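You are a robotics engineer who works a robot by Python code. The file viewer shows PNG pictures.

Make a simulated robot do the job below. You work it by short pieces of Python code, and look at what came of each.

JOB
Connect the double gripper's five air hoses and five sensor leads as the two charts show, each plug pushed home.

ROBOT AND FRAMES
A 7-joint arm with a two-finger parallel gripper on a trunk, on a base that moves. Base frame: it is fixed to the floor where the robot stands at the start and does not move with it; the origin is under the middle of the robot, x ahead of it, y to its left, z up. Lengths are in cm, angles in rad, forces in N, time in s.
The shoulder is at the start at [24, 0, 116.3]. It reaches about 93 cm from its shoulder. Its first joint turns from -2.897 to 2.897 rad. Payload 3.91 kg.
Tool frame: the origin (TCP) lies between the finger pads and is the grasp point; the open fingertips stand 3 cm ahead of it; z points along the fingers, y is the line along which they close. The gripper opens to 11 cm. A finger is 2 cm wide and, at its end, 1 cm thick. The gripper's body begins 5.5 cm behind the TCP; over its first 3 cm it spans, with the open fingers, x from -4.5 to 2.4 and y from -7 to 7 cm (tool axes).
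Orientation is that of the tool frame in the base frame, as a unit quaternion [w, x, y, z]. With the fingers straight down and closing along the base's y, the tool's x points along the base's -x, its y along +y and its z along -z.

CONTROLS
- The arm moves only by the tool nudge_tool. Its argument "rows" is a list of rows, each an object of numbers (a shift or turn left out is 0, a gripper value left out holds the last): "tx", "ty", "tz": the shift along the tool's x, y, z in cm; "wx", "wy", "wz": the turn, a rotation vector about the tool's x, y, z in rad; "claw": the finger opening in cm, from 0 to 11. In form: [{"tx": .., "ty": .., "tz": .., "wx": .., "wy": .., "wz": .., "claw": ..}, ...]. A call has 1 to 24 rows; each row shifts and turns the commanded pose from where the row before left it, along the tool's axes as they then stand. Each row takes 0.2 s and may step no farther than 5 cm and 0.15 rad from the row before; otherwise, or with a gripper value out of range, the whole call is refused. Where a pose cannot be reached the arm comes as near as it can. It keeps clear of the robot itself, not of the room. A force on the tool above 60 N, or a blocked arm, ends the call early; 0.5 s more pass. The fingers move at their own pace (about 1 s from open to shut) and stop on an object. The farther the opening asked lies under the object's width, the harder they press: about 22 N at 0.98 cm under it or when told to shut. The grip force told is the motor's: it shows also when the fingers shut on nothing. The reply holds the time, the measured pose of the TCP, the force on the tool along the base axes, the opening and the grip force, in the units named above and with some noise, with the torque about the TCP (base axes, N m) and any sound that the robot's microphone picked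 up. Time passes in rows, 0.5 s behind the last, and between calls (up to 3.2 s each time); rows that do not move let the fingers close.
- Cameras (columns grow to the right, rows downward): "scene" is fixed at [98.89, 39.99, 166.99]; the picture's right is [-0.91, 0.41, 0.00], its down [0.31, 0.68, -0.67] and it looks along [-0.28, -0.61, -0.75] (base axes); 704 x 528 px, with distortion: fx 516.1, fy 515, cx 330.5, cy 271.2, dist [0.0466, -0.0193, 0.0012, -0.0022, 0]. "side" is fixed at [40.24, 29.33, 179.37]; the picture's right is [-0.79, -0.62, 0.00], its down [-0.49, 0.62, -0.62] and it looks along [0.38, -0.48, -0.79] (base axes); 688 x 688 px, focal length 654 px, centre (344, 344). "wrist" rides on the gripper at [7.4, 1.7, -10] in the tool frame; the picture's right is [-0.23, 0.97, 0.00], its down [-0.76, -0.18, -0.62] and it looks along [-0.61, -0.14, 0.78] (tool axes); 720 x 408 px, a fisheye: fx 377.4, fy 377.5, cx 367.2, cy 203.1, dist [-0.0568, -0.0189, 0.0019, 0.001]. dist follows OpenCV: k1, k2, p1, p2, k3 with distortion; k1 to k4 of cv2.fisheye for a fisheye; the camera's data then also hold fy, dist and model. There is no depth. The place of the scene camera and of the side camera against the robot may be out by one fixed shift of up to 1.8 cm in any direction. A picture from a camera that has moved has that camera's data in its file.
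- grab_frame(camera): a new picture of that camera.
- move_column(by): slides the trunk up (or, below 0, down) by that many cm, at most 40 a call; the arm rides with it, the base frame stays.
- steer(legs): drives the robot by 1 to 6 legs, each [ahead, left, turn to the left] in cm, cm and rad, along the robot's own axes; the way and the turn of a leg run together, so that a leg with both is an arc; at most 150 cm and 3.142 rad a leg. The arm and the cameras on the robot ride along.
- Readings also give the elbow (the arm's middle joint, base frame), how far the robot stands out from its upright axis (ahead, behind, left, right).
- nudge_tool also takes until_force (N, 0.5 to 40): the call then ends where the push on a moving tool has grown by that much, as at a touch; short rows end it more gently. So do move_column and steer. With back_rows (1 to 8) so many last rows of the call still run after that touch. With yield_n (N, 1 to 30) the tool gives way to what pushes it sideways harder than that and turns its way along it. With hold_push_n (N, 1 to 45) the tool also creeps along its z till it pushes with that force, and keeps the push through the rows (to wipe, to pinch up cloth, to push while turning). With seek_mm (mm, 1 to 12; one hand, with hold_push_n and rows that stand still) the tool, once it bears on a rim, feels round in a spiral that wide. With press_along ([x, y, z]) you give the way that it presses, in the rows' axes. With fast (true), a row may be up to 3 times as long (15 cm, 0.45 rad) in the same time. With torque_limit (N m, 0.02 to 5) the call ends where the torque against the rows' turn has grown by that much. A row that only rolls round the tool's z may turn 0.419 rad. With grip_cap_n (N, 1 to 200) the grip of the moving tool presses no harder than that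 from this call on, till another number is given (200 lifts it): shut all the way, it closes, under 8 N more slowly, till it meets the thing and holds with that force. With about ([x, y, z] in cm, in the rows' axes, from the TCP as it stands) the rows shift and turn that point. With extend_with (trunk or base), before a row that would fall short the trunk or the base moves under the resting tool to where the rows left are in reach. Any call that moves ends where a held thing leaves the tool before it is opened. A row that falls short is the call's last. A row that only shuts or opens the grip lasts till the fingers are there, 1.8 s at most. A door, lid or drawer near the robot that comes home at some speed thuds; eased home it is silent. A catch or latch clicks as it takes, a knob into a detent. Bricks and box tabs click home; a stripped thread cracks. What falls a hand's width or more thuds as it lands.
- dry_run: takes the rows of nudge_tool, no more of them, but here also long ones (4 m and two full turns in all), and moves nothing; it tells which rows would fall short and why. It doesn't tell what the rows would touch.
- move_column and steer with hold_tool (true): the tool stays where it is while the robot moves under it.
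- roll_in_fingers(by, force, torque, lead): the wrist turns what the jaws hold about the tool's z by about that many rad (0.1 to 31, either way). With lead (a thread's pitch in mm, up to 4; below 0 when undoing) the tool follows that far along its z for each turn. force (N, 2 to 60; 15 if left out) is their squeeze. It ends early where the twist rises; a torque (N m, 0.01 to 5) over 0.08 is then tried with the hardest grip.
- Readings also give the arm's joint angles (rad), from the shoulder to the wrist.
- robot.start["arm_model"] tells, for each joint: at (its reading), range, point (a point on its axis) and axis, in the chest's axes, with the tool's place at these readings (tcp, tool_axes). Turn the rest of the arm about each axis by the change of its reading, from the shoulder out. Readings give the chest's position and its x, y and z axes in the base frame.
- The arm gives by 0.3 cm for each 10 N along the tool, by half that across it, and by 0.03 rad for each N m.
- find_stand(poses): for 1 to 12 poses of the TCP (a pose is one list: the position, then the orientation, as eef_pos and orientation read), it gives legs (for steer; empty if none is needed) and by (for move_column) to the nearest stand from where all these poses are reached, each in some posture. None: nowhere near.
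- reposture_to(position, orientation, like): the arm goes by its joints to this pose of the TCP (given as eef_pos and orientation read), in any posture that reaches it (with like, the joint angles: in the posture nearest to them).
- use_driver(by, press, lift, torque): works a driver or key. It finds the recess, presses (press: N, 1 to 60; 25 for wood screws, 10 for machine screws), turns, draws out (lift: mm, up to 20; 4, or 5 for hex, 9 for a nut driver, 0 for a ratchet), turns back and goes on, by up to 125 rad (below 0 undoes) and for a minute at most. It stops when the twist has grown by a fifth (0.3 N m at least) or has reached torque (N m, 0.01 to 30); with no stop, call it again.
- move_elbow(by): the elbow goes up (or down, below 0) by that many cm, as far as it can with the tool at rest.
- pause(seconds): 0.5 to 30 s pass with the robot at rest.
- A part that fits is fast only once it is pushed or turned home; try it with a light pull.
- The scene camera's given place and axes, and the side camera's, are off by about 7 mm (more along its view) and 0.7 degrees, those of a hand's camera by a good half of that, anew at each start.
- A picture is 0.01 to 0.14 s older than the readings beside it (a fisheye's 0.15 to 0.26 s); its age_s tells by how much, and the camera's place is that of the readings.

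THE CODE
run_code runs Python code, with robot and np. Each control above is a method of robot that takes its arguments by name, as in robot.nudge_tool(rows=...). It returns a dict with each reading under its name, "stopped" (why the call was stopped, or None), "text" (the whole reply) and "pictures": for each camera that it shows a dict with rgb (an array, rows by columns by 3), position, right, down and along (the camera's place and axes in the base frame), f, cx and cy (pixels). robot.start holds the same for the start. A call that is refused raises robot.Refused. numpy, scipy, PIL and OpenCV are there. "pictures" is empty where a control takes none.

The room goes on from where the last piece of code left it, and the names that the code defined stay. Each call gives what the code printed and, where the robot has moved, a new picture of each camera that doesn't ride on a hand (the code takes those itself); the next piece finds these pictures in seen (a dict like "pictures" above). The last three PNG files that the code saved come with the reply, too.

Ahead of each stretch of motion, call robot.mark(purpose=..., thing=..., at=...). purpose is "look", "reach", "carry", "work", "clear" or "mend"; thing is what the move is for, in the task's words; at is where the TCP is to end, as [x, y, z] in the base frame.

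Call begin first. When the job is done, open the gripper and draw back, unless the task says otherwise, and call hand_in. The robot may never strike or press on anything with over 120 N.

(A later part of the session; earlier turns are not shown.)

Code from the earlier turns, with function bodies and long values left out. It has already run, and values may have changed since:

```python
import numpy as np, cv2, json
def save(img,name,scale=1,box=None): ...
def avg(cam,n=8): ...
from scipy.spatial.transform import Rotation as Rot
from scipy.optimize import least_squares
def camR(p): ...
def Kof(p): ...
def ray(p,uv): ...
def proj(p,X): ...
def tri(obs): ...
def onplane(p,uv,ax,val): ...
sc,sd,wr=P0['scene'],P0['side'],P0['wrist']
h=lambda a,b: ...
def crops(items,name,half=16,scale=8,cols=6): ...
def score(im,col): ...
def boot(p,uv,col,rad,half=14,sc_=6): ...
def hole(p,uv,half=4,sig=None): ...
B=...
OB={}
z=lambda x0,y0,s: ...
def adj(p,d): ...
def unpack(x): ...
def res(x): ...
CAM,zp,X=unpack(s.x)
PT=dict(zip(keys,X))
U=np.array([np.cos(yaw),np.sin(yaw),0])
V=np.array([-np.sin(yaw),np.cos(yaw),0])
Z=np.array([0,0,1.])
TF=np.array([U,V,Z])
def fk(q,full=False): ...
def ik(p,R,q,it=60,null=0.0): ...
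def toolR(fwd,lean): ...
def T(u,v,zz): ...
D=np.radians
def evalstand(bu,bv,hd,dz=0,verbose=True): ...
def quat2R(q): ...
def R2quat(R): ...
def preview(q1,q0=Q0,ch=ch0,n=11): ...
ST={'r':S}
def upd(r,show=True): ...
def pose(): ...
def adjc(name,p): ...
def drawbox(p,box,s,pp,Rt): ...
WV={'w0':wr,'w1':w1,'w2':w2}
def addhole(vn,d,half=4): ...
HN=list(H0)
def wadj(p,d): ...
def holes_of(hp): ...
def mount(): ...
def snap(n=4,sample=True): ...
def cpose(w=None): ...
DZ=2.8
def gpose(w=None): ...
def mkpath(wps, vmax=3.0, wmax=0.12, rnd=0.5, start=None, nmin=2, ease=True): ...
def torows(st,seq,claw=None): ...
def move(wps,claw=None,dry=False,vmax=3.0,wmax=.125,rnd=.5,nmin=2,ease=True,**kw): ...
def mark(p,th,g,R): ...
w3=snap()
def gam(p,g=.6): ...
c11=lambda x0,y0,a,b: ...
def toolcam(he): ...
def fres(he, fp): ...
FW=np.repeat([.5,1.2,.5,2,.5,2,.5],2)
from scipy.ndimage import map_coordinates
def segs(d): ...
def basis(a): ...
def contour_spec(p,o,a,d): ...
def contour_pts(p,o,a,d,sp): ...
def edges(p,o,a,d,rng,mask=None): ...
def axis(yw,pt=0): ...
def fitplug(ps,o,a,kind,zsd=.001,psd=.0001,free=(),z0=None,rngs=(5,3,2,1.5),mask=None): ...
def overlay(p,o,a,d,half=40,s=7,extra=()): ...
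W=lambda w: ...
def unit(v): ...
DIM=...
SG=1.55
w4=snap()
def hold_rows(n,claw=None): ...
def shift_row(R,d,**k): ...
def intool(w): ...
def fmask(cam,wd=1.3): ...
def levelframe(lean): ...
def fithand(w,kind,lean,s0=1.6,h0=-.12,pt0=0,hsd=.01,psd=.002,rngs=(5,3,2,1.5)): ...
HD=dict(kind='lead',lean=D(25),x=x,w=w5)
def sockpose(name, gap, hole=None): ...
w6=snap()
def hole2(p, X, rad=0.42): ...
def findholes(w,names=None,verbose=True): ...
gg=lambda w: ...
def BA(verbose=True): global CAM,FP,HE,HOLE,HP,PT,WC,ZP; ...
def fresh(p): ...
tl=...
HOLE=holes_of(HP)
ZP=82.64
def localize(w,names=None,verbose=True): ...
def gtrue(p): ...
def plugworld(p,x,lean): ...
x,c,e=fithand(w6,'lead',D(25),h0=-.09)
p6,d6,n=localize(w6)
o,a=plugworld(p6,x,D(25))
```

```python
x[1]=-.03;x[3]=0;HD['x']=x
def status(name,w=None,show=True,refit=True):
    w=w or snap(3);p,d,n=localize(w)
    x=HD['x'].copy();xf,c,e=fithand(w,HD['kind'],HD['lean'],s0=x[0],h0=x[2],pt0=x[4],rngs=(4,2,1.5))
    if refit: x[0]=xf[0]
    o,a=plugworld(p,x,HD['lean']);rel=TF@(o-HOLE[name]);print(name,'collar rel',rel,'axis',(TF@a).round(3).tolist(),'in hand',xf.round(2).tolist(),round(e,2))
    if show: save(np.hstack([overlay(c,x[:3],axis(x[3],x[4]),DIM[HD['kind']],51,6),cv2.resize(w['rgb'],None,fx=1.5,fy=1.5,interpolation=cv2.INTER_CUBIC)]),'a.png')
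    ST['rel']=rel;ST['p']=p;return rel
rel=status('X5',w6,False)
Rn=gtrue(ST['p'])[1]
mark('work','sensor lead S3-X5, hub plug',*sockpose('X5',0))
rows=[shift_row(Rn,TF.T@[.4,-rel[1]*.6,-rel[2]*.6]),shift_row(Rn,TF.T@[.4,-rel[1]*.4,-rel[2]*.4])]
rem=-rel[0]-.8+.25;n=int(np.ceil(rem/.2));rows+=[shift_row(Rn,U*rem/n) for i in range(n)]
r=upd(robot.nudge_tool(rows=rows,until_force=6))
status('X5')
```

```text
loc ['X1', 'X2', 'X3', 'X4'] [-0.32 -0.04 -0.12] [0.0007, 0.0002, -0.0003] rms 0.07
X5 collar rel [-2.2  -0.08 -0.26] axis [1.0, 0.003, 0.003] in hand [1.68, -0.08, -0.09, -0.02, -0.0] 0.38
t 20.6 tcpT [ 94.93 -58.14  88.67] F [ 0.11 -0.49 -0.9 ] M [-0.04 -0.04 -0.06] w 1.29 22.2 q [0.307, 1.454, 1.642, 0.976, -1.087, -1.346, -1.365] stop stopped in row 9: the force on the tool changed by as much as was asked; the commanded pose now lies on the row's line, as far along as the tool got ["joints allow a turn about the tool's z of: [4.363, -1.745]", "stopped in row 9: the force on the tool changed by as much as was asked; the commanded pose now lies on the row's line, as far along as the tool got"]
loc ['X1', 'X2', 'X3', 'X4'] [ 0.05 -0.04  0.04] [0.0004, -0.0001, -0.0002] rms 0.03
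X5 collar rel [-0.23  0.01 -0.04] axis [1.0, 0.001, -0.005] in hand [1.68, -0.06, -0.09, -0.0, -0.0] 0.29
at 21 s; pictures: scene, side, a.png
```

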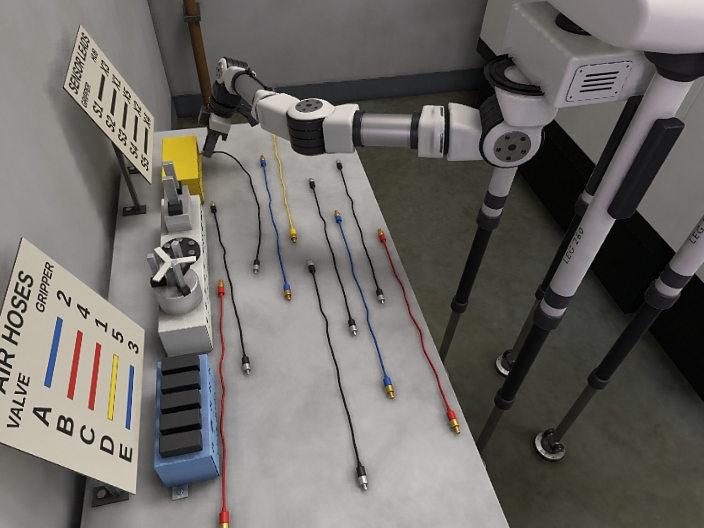

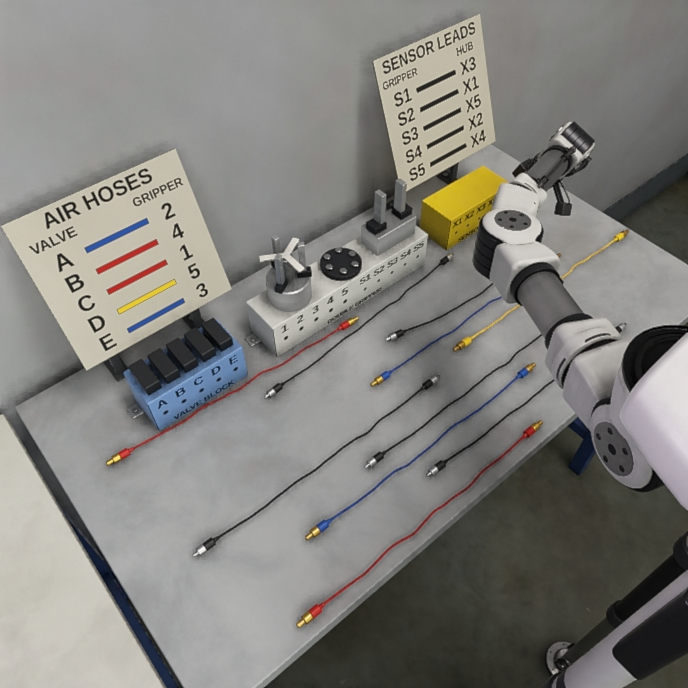

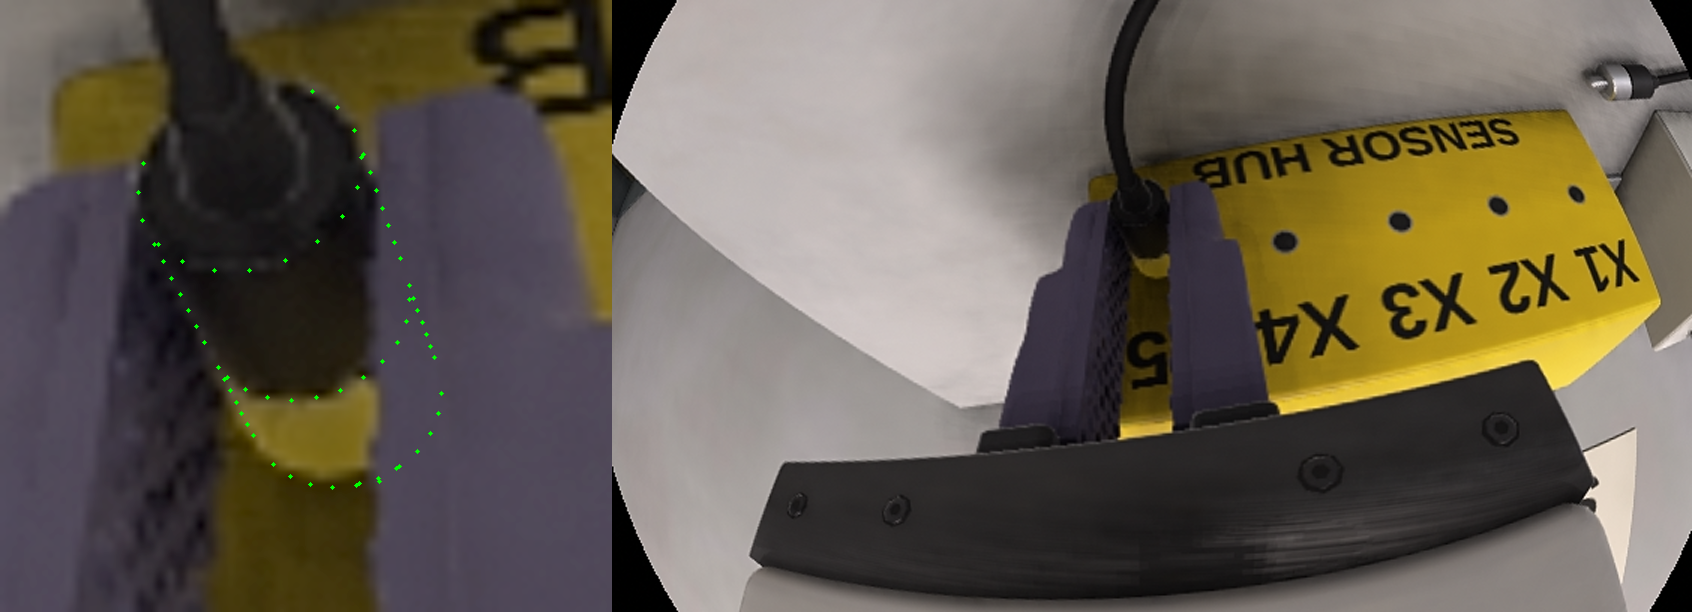

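```python
Rn=gtrue(ST['p'])[1]
r=upd(robot.nudge_tool(rows=hold_rows(6),hold_push_n=18,press_along=[float(v) for v in Rn.T@U]))
status('X5')
```

```text
t 22.1 tcpT [ 95.49 -58.22  88.63] F [-18.38   5.99  -2.  ] M [0.11 0.45 0.15] w 1.29 21.7 q [0.326, 1.45, 1.632, 0.923, -1.098, -1.34, -1.328] stop None ['mean force: [-9.53, 4.73, -1.19]', "joints allow a turn about the tool's z of: [4.363, -1.745]", 'heard: snap']
loc ['X1', 'X2', 'X3', 'X4'] [ 0.13 -0.11 -0.14] [0.0002, 0.0, -0.0005] rms 0.05
X5 collar rel [ 0.34 -0.01 -0.07] axis [1.0, 0.003, -0.015] in hand [1.67, -0.06, -0.09, -0.0, -0.0] 0.26
at 22 s; pictures: scene, side, a.png
```

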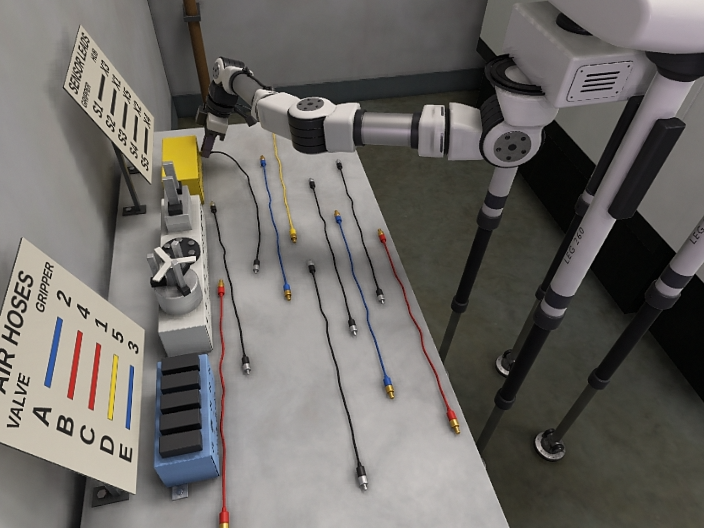

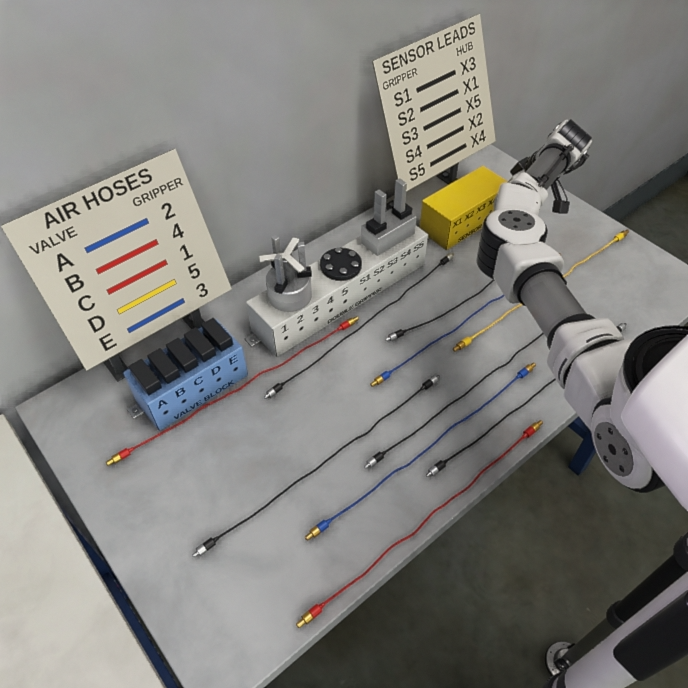

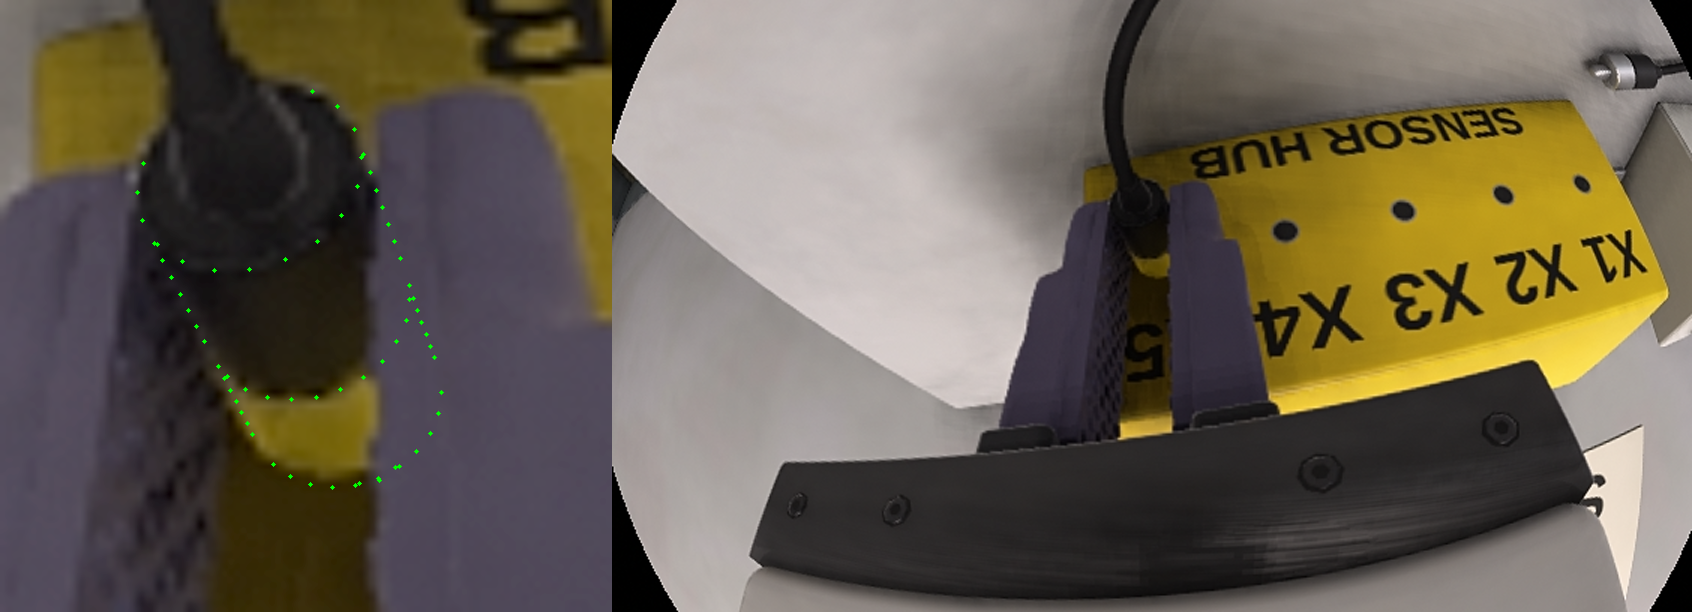

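```python
Rn=gtrue(ST['p'])[1]
r=upd(robot.nudge_tool(rows=[shift_row(Rn,-U*.25),shift_row(Rn,-U*.25)]+hold_rows(2)))
status('X5',show=False)
```

```text
t 22.9 tcpT [ 95.46 -58.2   88.6 ] F [-6.95  0.79 -2.7 ] M [-0.    0.19  0.02] w 1.29 22.1 q [0.318, 1.449, 1.63, 0.944, -1.086, -1.34, -1.339] stop None ['mean force: [-5.93, 1.78, -2.38]', "joints allow a turn about the tool's z of: [4.363, -1.745]"]
loc ['X1', 'X2', 'X3', 'X4'] [-0.12 -0.07  0.01] [0.0007, 0.0001, -0.0004] rms 0.05
X5 collar rel [ 0.32 -0.01 -0.06] axis [1.0, -0.001, -0.007] in hand [1.68, -0.05, -0.09, 0.0, -0.0] 0.24
at 23 s; pictures: scene, side
```

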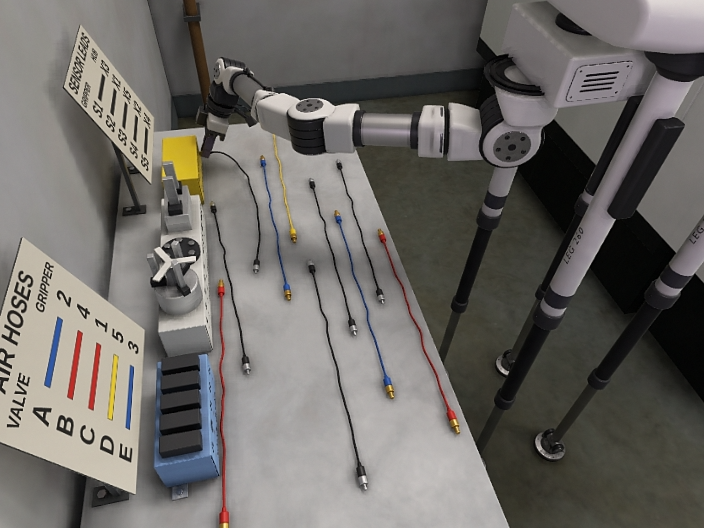

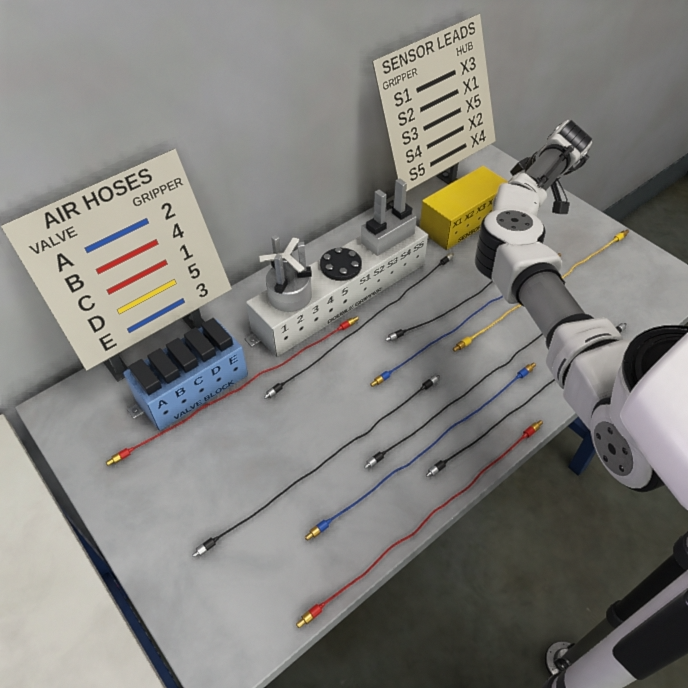

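```python
r=upd(robot.nudge_tool(rows=[shift_row(Rn,-U*.21),shift_row(Rn,-U*.21)]+hold_rows(3)))
status('X5',show=False)
s1,d1=avg('scene',4),avg('side',4)
def crop(p,X,half=40,s=6):
    c=np.round(proj(p,X)).astype(int);m=half+200;im=cv2.copyMakeBorder(p['rgb'],m,m,m,m,cv2.BORDER_CONSTANT)[c[1]+200:c[1]+200+2*half,c[0]+200:c[0]+200+2*half]
    return cv2.resize(im,None,fx=s,fy=s,interpolation=cv2.INTER_CUBIC),c-half
def fixedcams(n=4):
    global PS,PD
    PS,PD=adjc('scene',avg('scene',n)),adjc('side',avg('side',n));return PS,PD
fixedcams()
print(TF@onplane(PS,(257,263),2,ZP),TF@onplane(PD,(397,334),2,ZP))
o=onplane(PD,(397,334),2,ZP);a=V.copy()
o,a,dd,e=fitplug([PS,PD],o+2*a,a,'lead',rngs=(3,2,1.5,1));print(TF@o,TF@a,e)
save(np.hstack([overlay(p,o,a,dd,30,8) for p in(PS,PD)]),'a.png')
```

```text
t 24.0 tcpT [ 95.44 -58.19  88.58] F [ 2.12 -3.01 -2.3 ] M [-0.08  0.02 -0.12] w 1.29 22.4 q [0.309, 1.449, 1.632, 0.96, -1.075, -1.339, -1.351] stop None ['mean force: [1.56, -3.67, -2.33]', "joints allow a turn about the tool's z of: [4.363, -1.745]"]
loc ['X1', 'X2', 'X3', 'X4'] [ 0.03  0.03 -0.  ] [0.0003, -0.0, -0.0001] rms 0.03
X5 collar rel [ 0.31 -0.01 -0.05] axis [1.0, -0.004, 0.002] in hand [1.68, -0.05, -0.09, -0.0, -0.0] 0.22
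[ 87.21 -18.72  82.64] [ 87.44 -18.33  82.64]
[ 87.77 -16.59  82.64] [0.18 0.98 0.  ] 0.3352706713076554
at 24 s; pictures: scene, side, a.png
```

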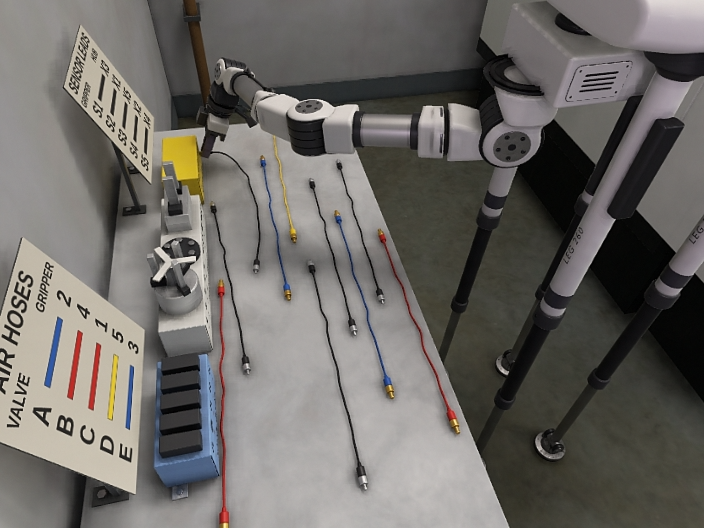

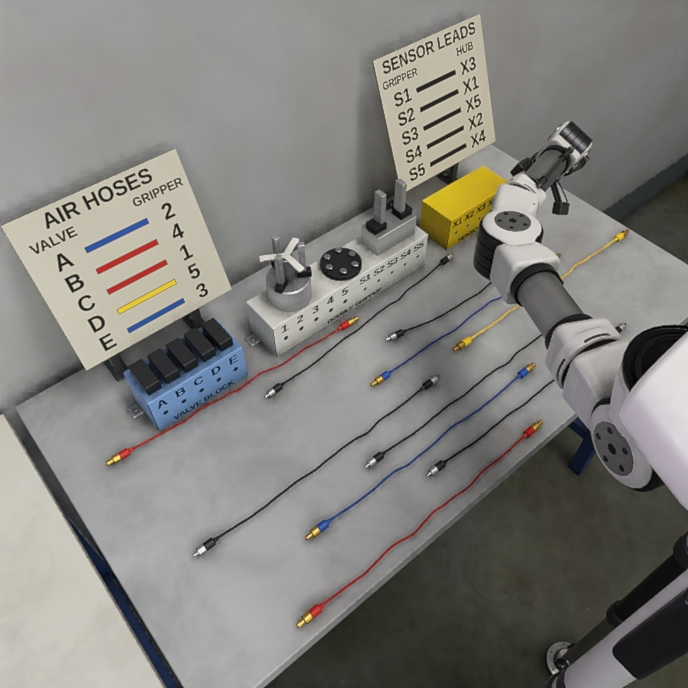

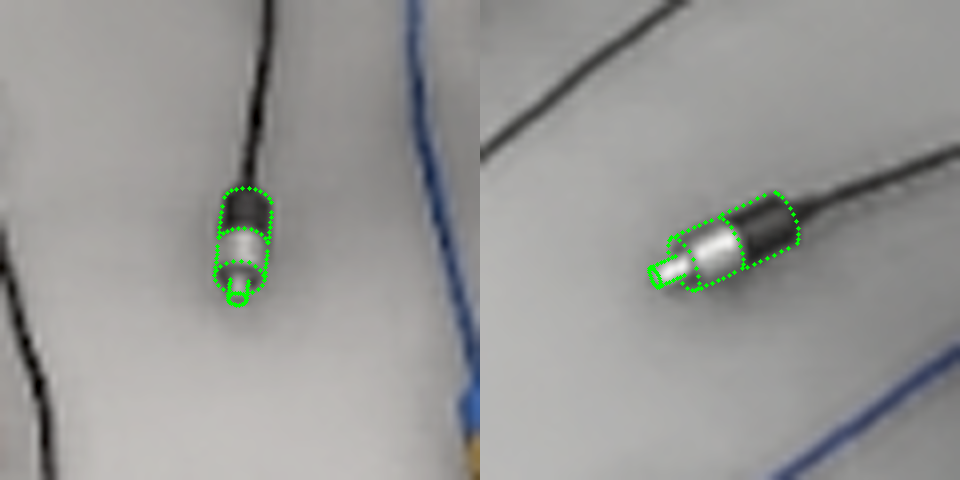

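```python
def meanF(r):
    for l in r['text'].split('\n'):
        if l.startswith('mean force'): return TF@np.array(json.loads(l.split(':')[1]))
    return TF@np.array(r['ft_force'])
r=upd(robot.nudge_tool(rows=[shift_row(Rn,-U*.14+V*.0)]+hold_rows(3)));print(meanF(r))
rel=status('X5',show=False)
NX=dict(o=o,a=a,kind='lead',lean=D(25))
def hover(NX,hh=4.0,back=1.6): R=toolR(NX['a'],NX['lean']);return NX['o']-(SG+back)*NX['a']+Z*hh,R
def run(rows,**kw):
    for i in range(0,len(rows),24):
        r=upd(robot.nudge_tool(rows=rows[i:i+24],**kw))
        if r['stopped']: break
    return r
def release(name):
    g,R=gpose();mark('clear',name,g+Z*3-U*1.5,R)
    return upd(robot.nudge_tool(rows=[{'claw':2.6}]))
if meanF(r)[0]>2.5 and rel[0]>.2:
    release('sensor lead S3-X5, hub plug')
    g,R=gpose();gh,Rh=hover(NX)
    wps=[(g+Z*4.5-U*2,R),(T(88,-40,91),toolR(U+V,D(25))),(gh,Rh)]
    move(wps,dry=True)
    mark('reach','sensor lead S3-X5, gripper plug',gh,Rh)
    move(wps,claw=lambda i,n:3.0 if i>4 else None,vmax=3.5)
    w=snap();o,a,dd,e=fitplug([W(w)],NX['o'],NX['a'],'lead',rngs=(9,6,3,2,1.5));print(TF@o,TF@a,e)
    save(np.hstack([overlay(W(w),o,a,dd,51,6),cv2.resize(w['rgb'],None,fx=1.5,fy=1.5,interpolation=cv2.INTER_CUBIC)]),'a.png')
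```

```text
t 24.9 tcpT [ 95.32 -58.1   88.52] F [ 3.98 -3.1  -1.4 ] M [-0.09 -0.01 -0.1 ] w 1.29 21.9 q [0.309, 1.449, 1.632, 0.962, -1.072, -1.339, -1.354] stop None ['mean force: [3.62, -4.01, -2.52]', "joints allow a turn about the tool's z of: [4.363, -1.745]"]
[ 4.42 -3.11 -2.52]
loc ['X1', 'X2', 'X3', 'X4'] [ 0.11  0.02 -0.11] [0.0003, 0.0, -0.0002] rms 0.03
X5 collar rel [ 0.32 -0.01 -0.06] axis [1.0, -0.002, 0.004] in hand [1.68, -0.05, -0.09, 0.0, -0.0] 0.24
t 26.1 tcpT [ 95.43 -58.05  88.52] F [ 0.88 -0.72  0.1 ] M [-0.01 -0.01  0.04] w 2.61 0.0 q [0.311, 1.449, 1.63, 0.958, -1.073, -1.339, -1.349] stop None ['mean force: [0.08, -0.08, -0.6]', "joints allow a turn about the tool's z of: [4.363, -1.745]"]
21 rows
every row is in reach
t 30.6 tcpT [ 86.43 -20.82  89.31] F [0.54 0.33 0.6 ] M [-0.03 -0.03  0.01] w 2.99 0.1 q [-0.515, 1.546, 1.78, 1.831, -1.316, -1.777, -2.723] stop None ["joints allow a turn about the tool's z of: [5.76, -0.349]"]
  G [ 86.77 -19.6   86.79] err [-0.44  0.09  0.15] rot err [0.001, 0.0, 0.005] 20 rows
[ 87.7  -16.46  82.64] [ 0.16  0.99 -0.  ] 0.3623300752986424
at 31 s; pictures: scene, side, a.png
```

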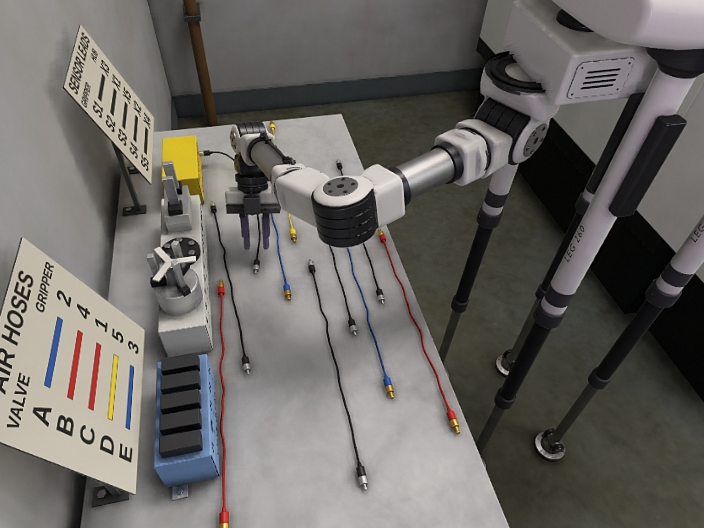

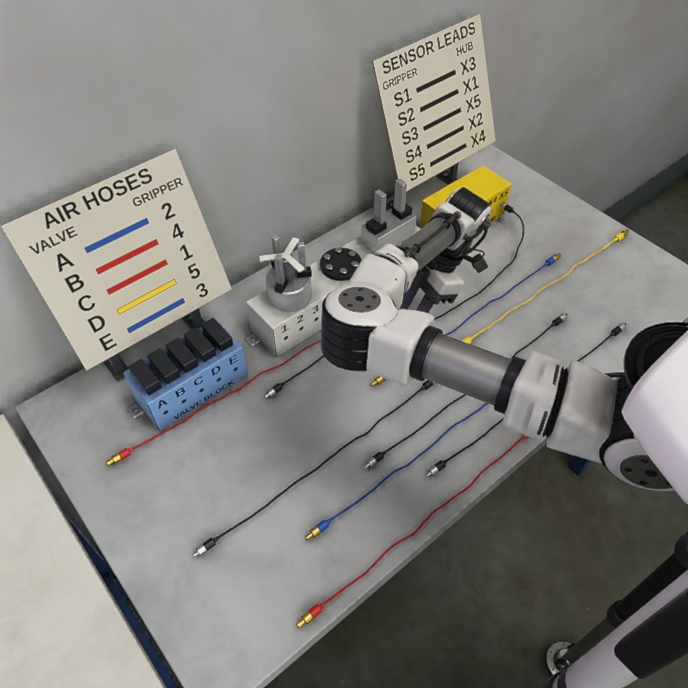

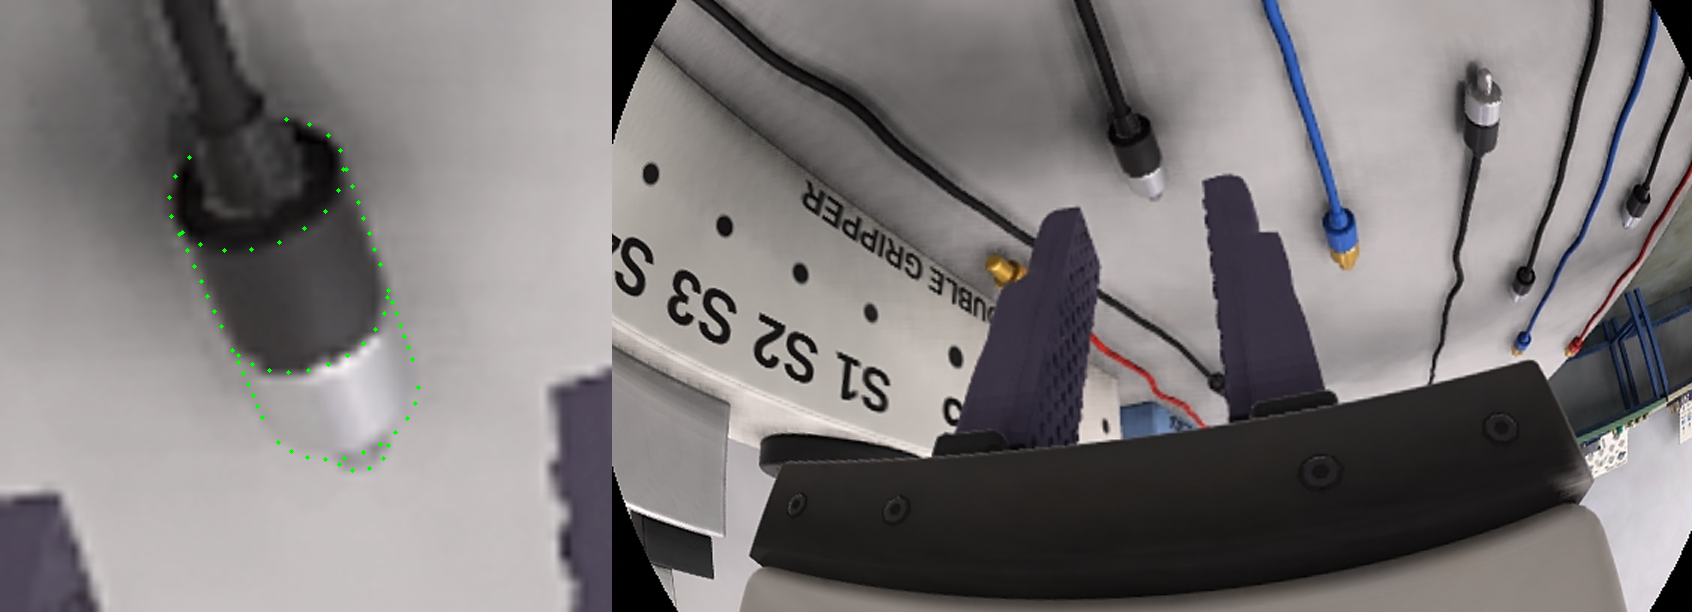

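```python
SG=1.7;ZTOUCH=82.70
def dzlean(l): return (0.2*np.cos(l)+np.sin(l))-(0.2*np.cos(D(25))+np.sin(D(25)))
def look(NX,rngs=(9,6,3,2,1.5),w=None):
    w=w or snap();p,d,n=localize(w)
    o,a,dd,e=fitplug([fresh(p)],NX['o'],NX['a'],NX['kind'],z0=ZP,rngs=rngs);print('plug',TF@o,TF@a,round(e,2),'moved',TF@(o-NX['o']))
    save(np.hstack([overlay(p,o,a,dd,51,6),cv2.resize(w['rgb'],None,fx=1.5,fy=1.5,interpolation=cv2.INTER_CUBIC)]),'a.png')
    NX.update(o=o,a=a,p=p,e=e);return NX
def descend(NX,side=0.,claw=None):
    st=gtrue(NX['p']);R=toolR(NX['a'],NX['lean']);g=NX['o']-SG*NX['a']+side*np.cross(Z,NX['a']);g[2]=ZTOUCH+dzlean(NX['lean'])
    _,seq=mkpath([(g+Z*1.8,R),(g+Z*.4,R)],vmax=.9,wmax=.08,start=st,ease=False)
    seq+=[(g+Z*zz,R) for zz in(.2,.08,-.04,-.16,-.28,-.4)]
    r=run(torows(st,seq,claw),until_force=3);print('  touch G',TF@gpose()[0],'aim',TF@g);return r
def close(NX,lift=.04,side=0.):
    g,R=gpose();rows=[shift_row(R,Z*lift+side*np.cross(Z,NX['a']),claw=0.)]+hold_rows(3,0)
    r=run(rows)
    for i in range(3):
        if r['finger_force']<18: r=run(hold_rows(1,0))
    w=snap();h0=-.09-dzlean(NX['lean']);x,c,e=fithand(w,NX['kind'],NX['lean'],s0=SG,h0=h0,rngs=(7,4,2,1.5));print('in hand',x,round(e,2),'G',TF@gpose(w)[0])
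    x[1]=-.03;x[3]=0;x[2]=h0;x[4]=0;HD.update(kind=NX['kind'],lean=NX['lean'],x=x,w=w)
    save(np.hstack([overlay(c,x[:3],axis(x[3],x[4]),DIM[HD['kind']],51,6),cv2.resize(w['rgb'],None,fx=1.5,fy=1.5,interpolation=cv2.INTER_CUBIC)]),'b.png')
look(NX,w=w)
r=descend(NX)
look(NX,rngs=(5,3,2,1.5));g,R=gtrue(NX['p']);print('G true',TF@g,'plug rel G',levelframe(NX['lean'])@R.T@(NX['o']-g))
```

```text
loc ['5', 'S1', 'S2', 'S3', 'S4'] [ 0.03 -0.06 -0.04] [-0.0009, 0.0, 0.0003] rms 0.04
plug [ 87.71 -16.58  82.64] [ 0.16  0.99 -0.  ] 0.38 moved [-0.06  0.   -0.  ]
t 34.1 tcpT [ 87.13 -19.53  85.15] F [-0.42  0.93  0.1 ] M [0.   0.   0.01] w 2.98 0.0 q [-0.529, 1.485, 1.836, 1.785, -1.239, -1.728, -2.698] stop stopped in row 11: the force on the tool changed by as much as was asked; the commanded pose now lies on the row's line, as far along as the tool got ["joints allow a turn about the tool's z of: [5.76, -0.349]", "stopped in row 11: the force on the tool changed by as much as was asked; the commanded pose now lies on the row's line, as far along as the tool got"]
  touch G [ 87.48 -18.29  82.55] aim [ 87.43 -18.26  82.7 ]
loc ['S1', 'S2', 'S3'] [-0.02 -0.06  0.05] [-0.0004, -0.0, 0.0001] rms 0.05
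plug [ 87.72 -16.6   82.64] [ 0.17  0.99 -0.  ] 0.43 moved [ 0.01 -0.01 -0.  ]
G true [ 87.45 -18.35  82.6 ] plug rel G [1.78 0.03 0.04]
at 34 s; pictures: scene, side, a.png
```

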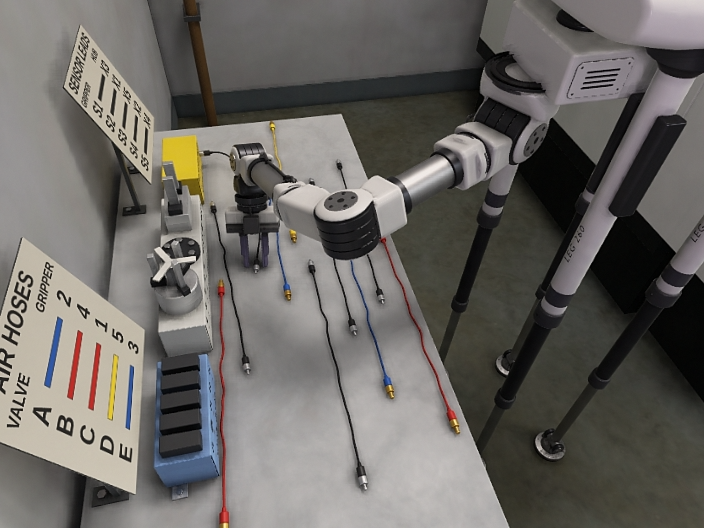

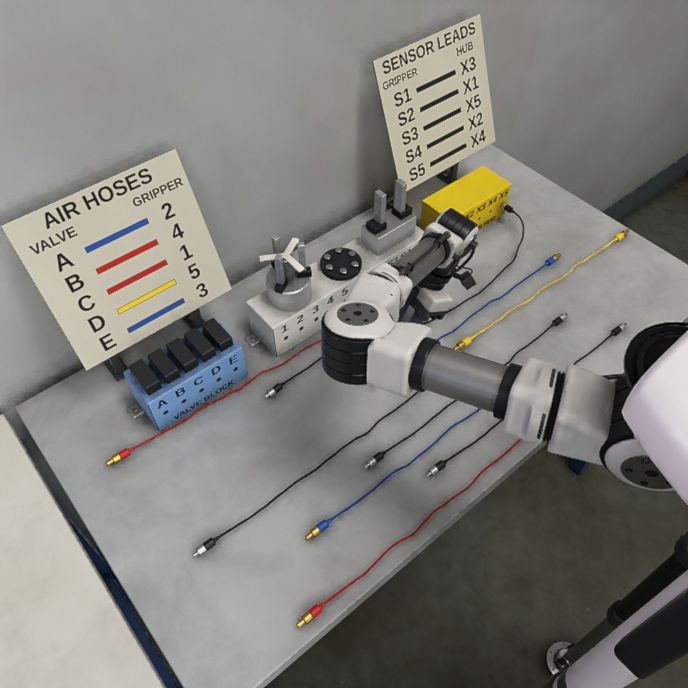

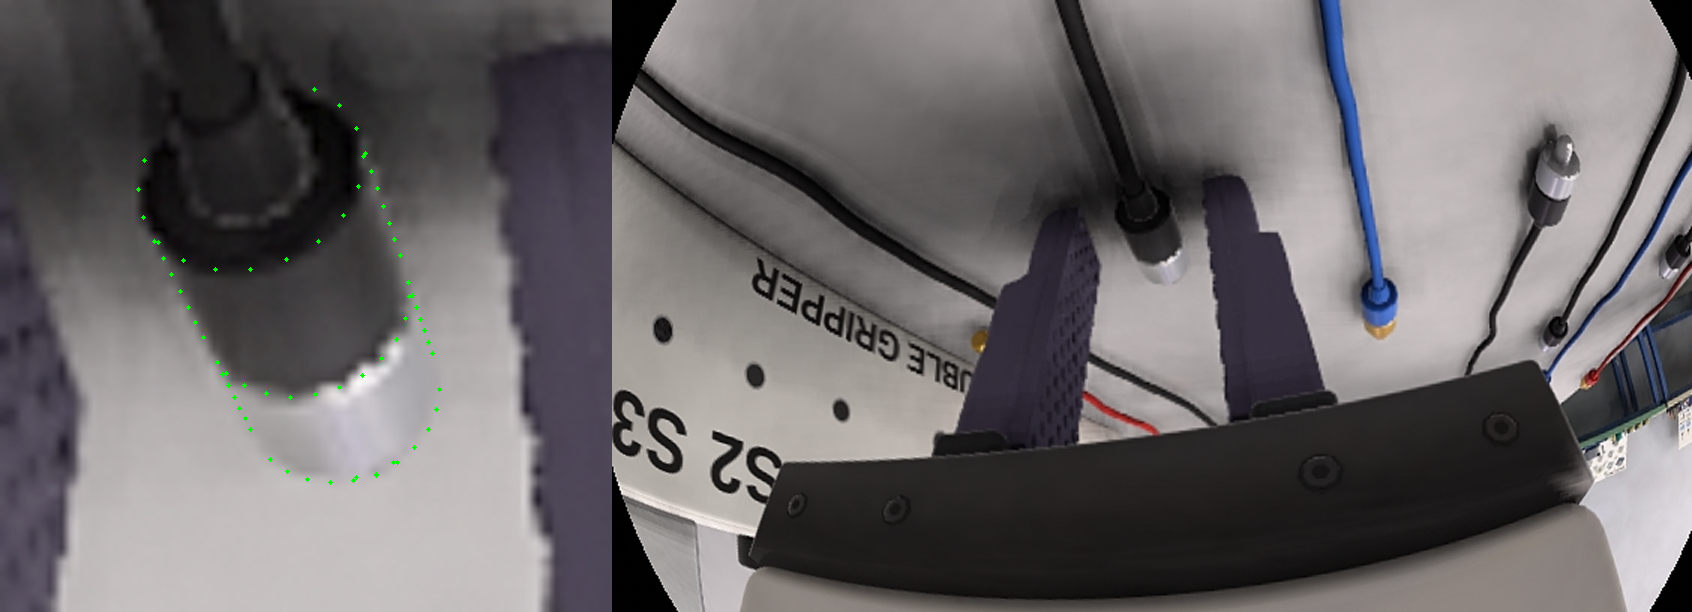

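```python
ZTOUCH=82.62;H0_=-.02
def close(NX,lift=.03,side=0.):
    g,R=gpose();rows=[shift_row(R,Z*lift+side*np.cross(Z,NX['a']),claw=0.)]+hold_rows(3,0)
    r=run(rows)
    for i in range(3):
        if r['finger_force']<18: r=run(hold_rows(1,0))
    w=snap();h0=H0_-dzlean(NX['lean']);x,c,e=fithand(w,NX['kind'],NX['lean'],s0=SG,h0=h0,rngs=(7,4,2,1.5));print('in hand',x,round(e,2),'G',TF@gpose(w)[0])
    x[1]=-.03;x[3]=0;x[2]=h0;x[4]=0;HD.update(kind=NX['kind'],lean=NX['lean'],x=x,w=w)
    save(np.hstack([overlay(c,x[:3],axis(x[3],x[4]),DIM[HD['kind']],51,6),cv2.resize(w['rgb'],None,fx=1.5,fy=1.5,interpolation=cv2.INTER_CUBIC)]),'b.png')
    return 1.2<r['gripper_width']<1.42
ok=close(NX)
if ok:
    g,R=gpose();g1,R1=sockpose('S3',1.9)
    wps=[(g+Z*3-V*.5,R),(g1-U*3.0+V*1.0+Z*.5,toolR(U+.25*V,D(25))),(g1,R1)]
    mark('carry','sensor lead S3-X5, gripper plug',g1,R1)
    move(wps)
    rel=status('S3')
```

```text
t 35.4 tcpT [ 87.1  -19.5   85.23] F [-0.38 -0.6   0.1 ] M [-0.03 -0.02 -0.04] w 1.31 21.9 q [-0.531, 1.485, 1.836, 1.791, -1.241, -1.73, -2.7] stop None ['mean force: [-0.17, -0.06, -0.33]', "joints allow a turn about the tool's z of: [5.76, -0.349]"]
in hand [ 1.73 -0.02 -0.02  0.   -0.  ] 0.26 G [ 87.3  -18.32  82.68]
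t 38.7 tcpT [ 93.19 -26.22  88.43] F [-0.15 -0.24  0.8 ] M [-0.    0.01 -0.01] w 1.31 22.1 q [-0.578, 1.614, 1.862, 1.88, -1.068, -1.196, -1.456] stop None ["joints allow a turn about the tool's z of: [4.712, -2.618]"]
  G [ 94.38 -26.11  85.95] err [0.02 0.07 0.  ] rot err [0.001, -0.001, 0.004] 15 rows
loc ['4', '5', 'S1', 'S2', 'S5', 'X1'] [-0.15 -0.12 -0.04] [-0.0027, -0.0001, 0.0191] rms 0.09
S3 collar rel [-1.95  0.19 -0.04] axis [1.0, 0.023, 0.001] in hand [1.77, -0.0, -0.02, 0.0, -0.0] 0.21
at 39 s; pictures: scene, side, b.png, a.png
```

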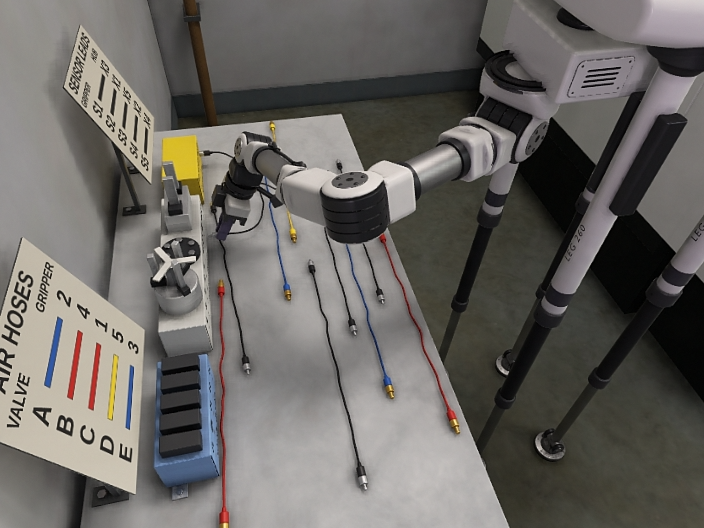

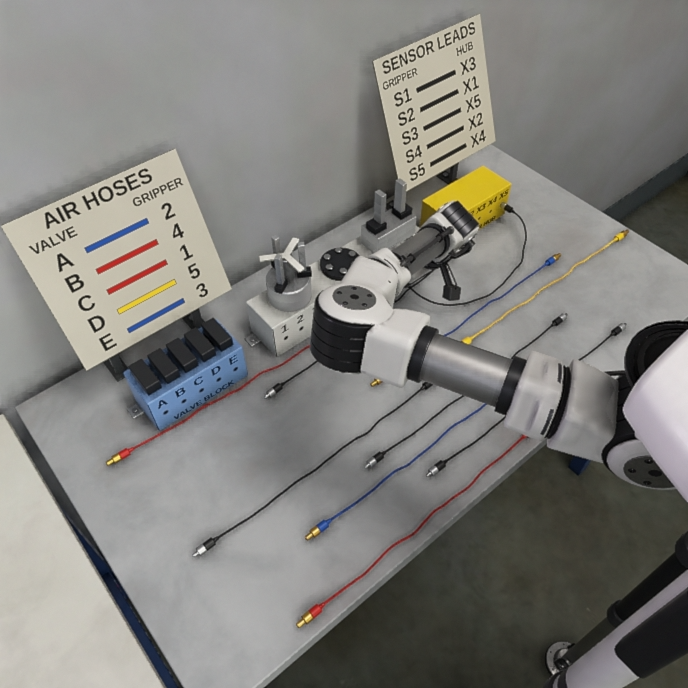

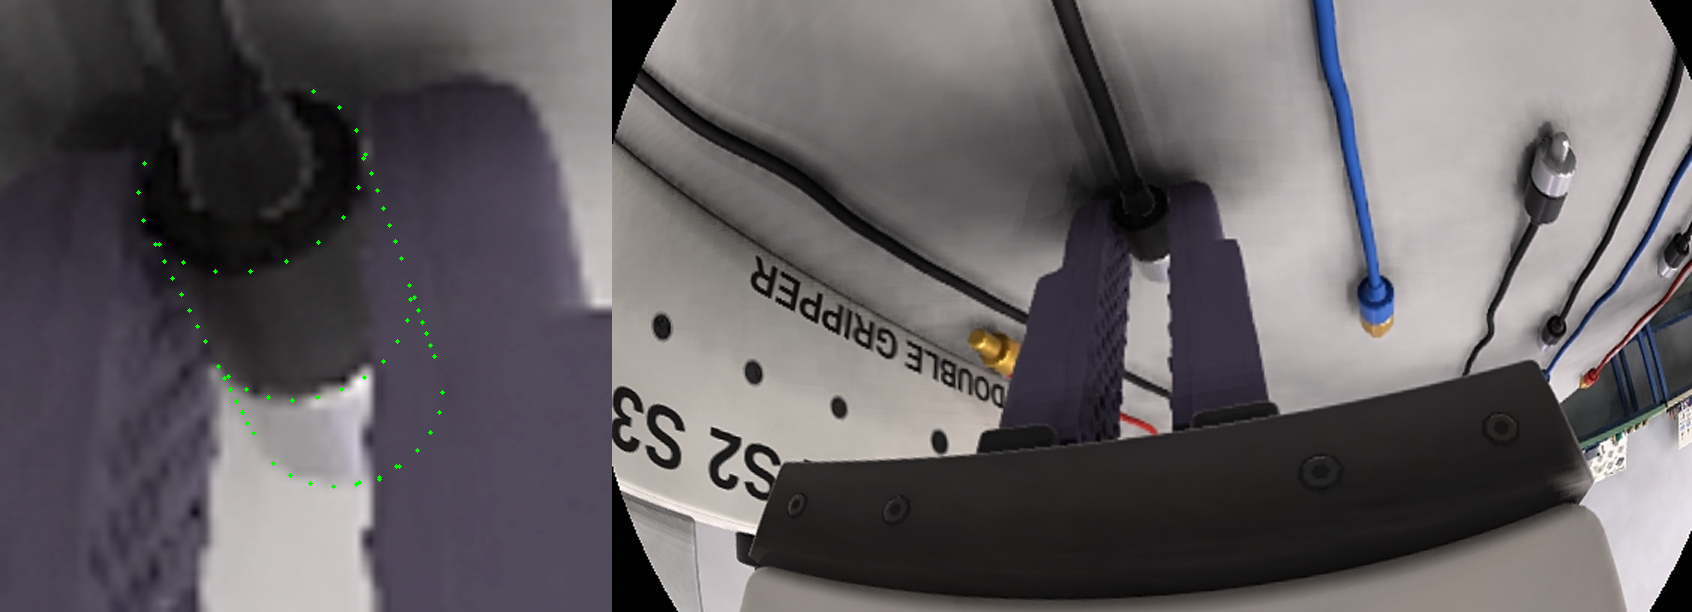

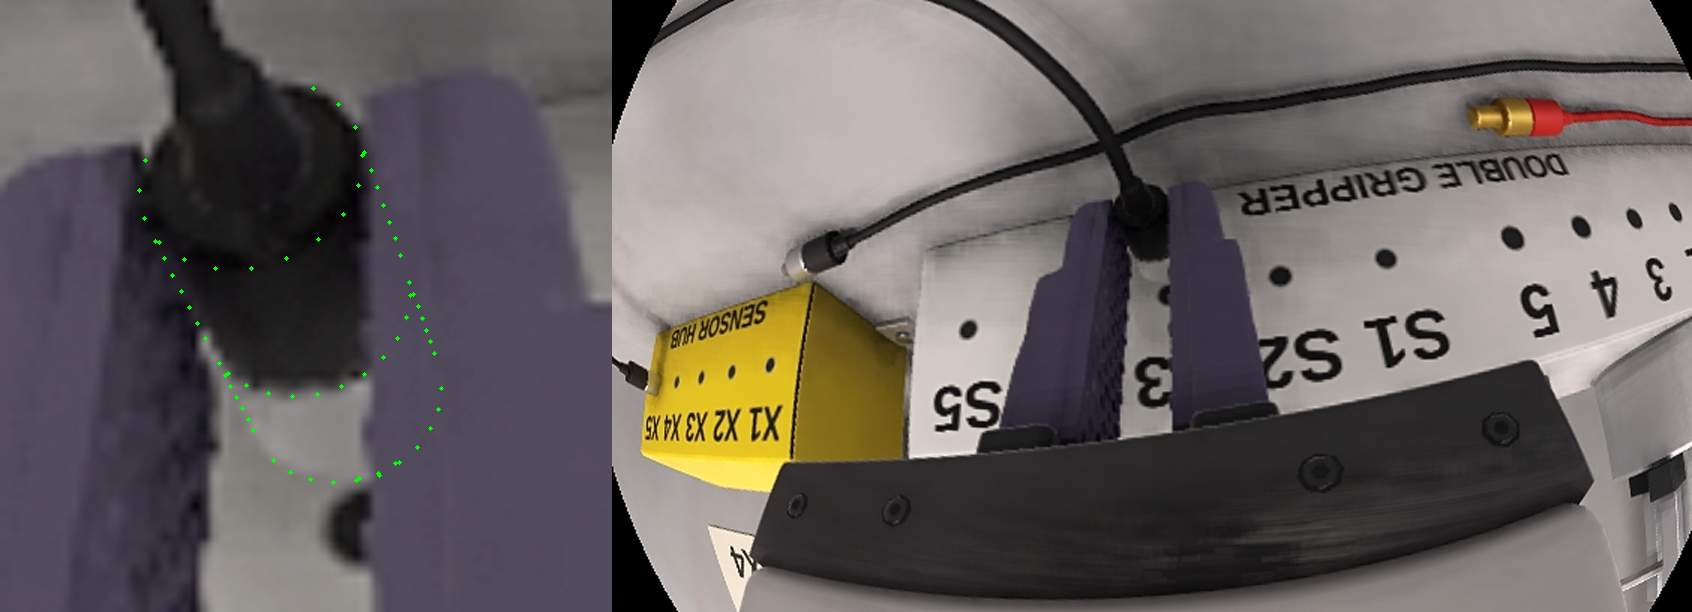

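```python
wo=ST['w'];w=snap(3,False);print(wo['position'],w['position'],wo['age_s'],w['age_s'],np.abs(w['rgb'].astype(int)-wo['rgb']).mean())
rel=status('S3',w)
print(robot.grab_frame(camera='wrist')['taken'])
```

```text
[ 74.88 -42.04  94.41] [ 74.88 -42.04  94.41] 0.213 0.213 2.420861701161946
loc ['4', '5', 'S1', 'S2', 'S5', 'X1'] [-0.15 -0.12 -0.04] [-0.0027, -0.0001, 0.0191] rms 0.09
S3 collar rel [-1.95  0.19 -0.04] axis [1.0, 0.023, 0.001] in hand [1.77, -0.0, -0.02, 0.0, -0.0] 0.2
at 39 s; pictures: a.png
```

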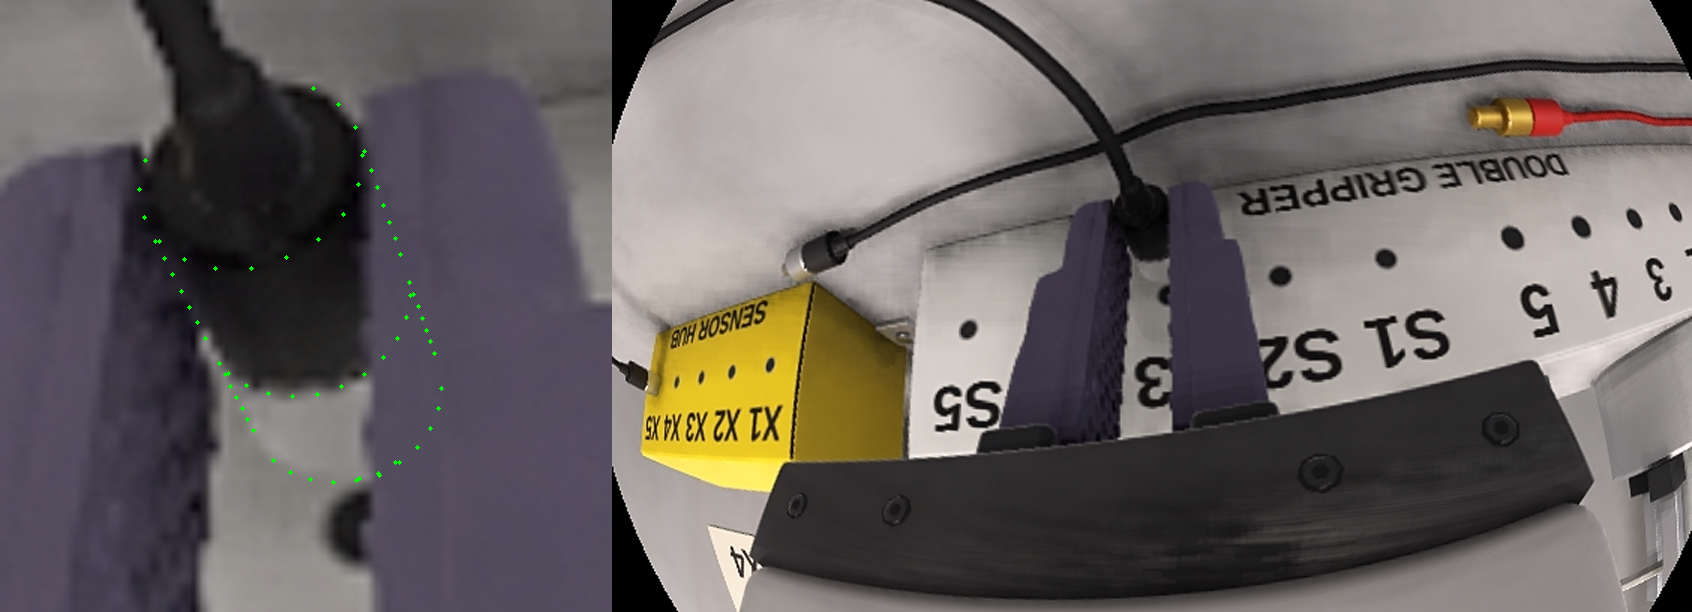

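```python
upd(robot.pause(seconds=.5))
rel=status('S3')
def move(wps,claw=None,dry=False,vmax=3.0,wmax=.125,rnd=.5,nmin=2,ease=True,still=1,start=None,**kw):
    st,seq=mkpath(wps,vmax,wmax,rnd,nmin=nmin,ease=ease,start=start);rows=torows(st,seq,claw)
    if dry:
        print(len(rows),'rows')
        if len(rows)>24: k=-(-len(seq)//24);rows=torows(st,seq[::-1][::k][::-1])
        t=robot.dry_run(rows=rows)['text'];print(t);return t.startswith('every row')
    rows+=hold_rows(still)
    if 24<len(rows)<=27 and vmax<4.2: return move(wps,claw,dry,vmax*1.08,min(.143,wmax*1.06),rnd,nmin,ease,still,start,**kw)
    r=run(rows,**kw)
    g,R=gpose();print('  G',TF@g,'err',TF@(g-wps[-1][0]),'rot err',(TF@Rot.from_matrix(R@wps[-1][1].T).as_rotvec()).round(3).tolist(),len(rows),'rows')
    return r
```

```text
t 39.2 tcpT [ 93.17 -26.22  88.45] F [ 0.16 -0.27 -0.9 ] M [-0.01 -0.01  0.  ] w 1.31 22.2 q [-0.578, 1.614, 1.862, 1.88, -1.066, -1.197, -1.457] stop None ['mean force: [-0.04, 0.21, -0.35]']
loc ['3', '4', '5', 'S1', 'S2', 'S5', 'X1', 'X2'] [ 0.17 -0.   -0.06] [-0.0006, -0.0, -0.0017] rms 0.06
S3 collar rel [-1.67  0.03 -0.04] axis [1.0, 0.003, 0.002] in hand [1.79, -0.0, -0.02, 0.0, -0.0] 0.23
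at 39 s; pictures: scene, side, a.png
```

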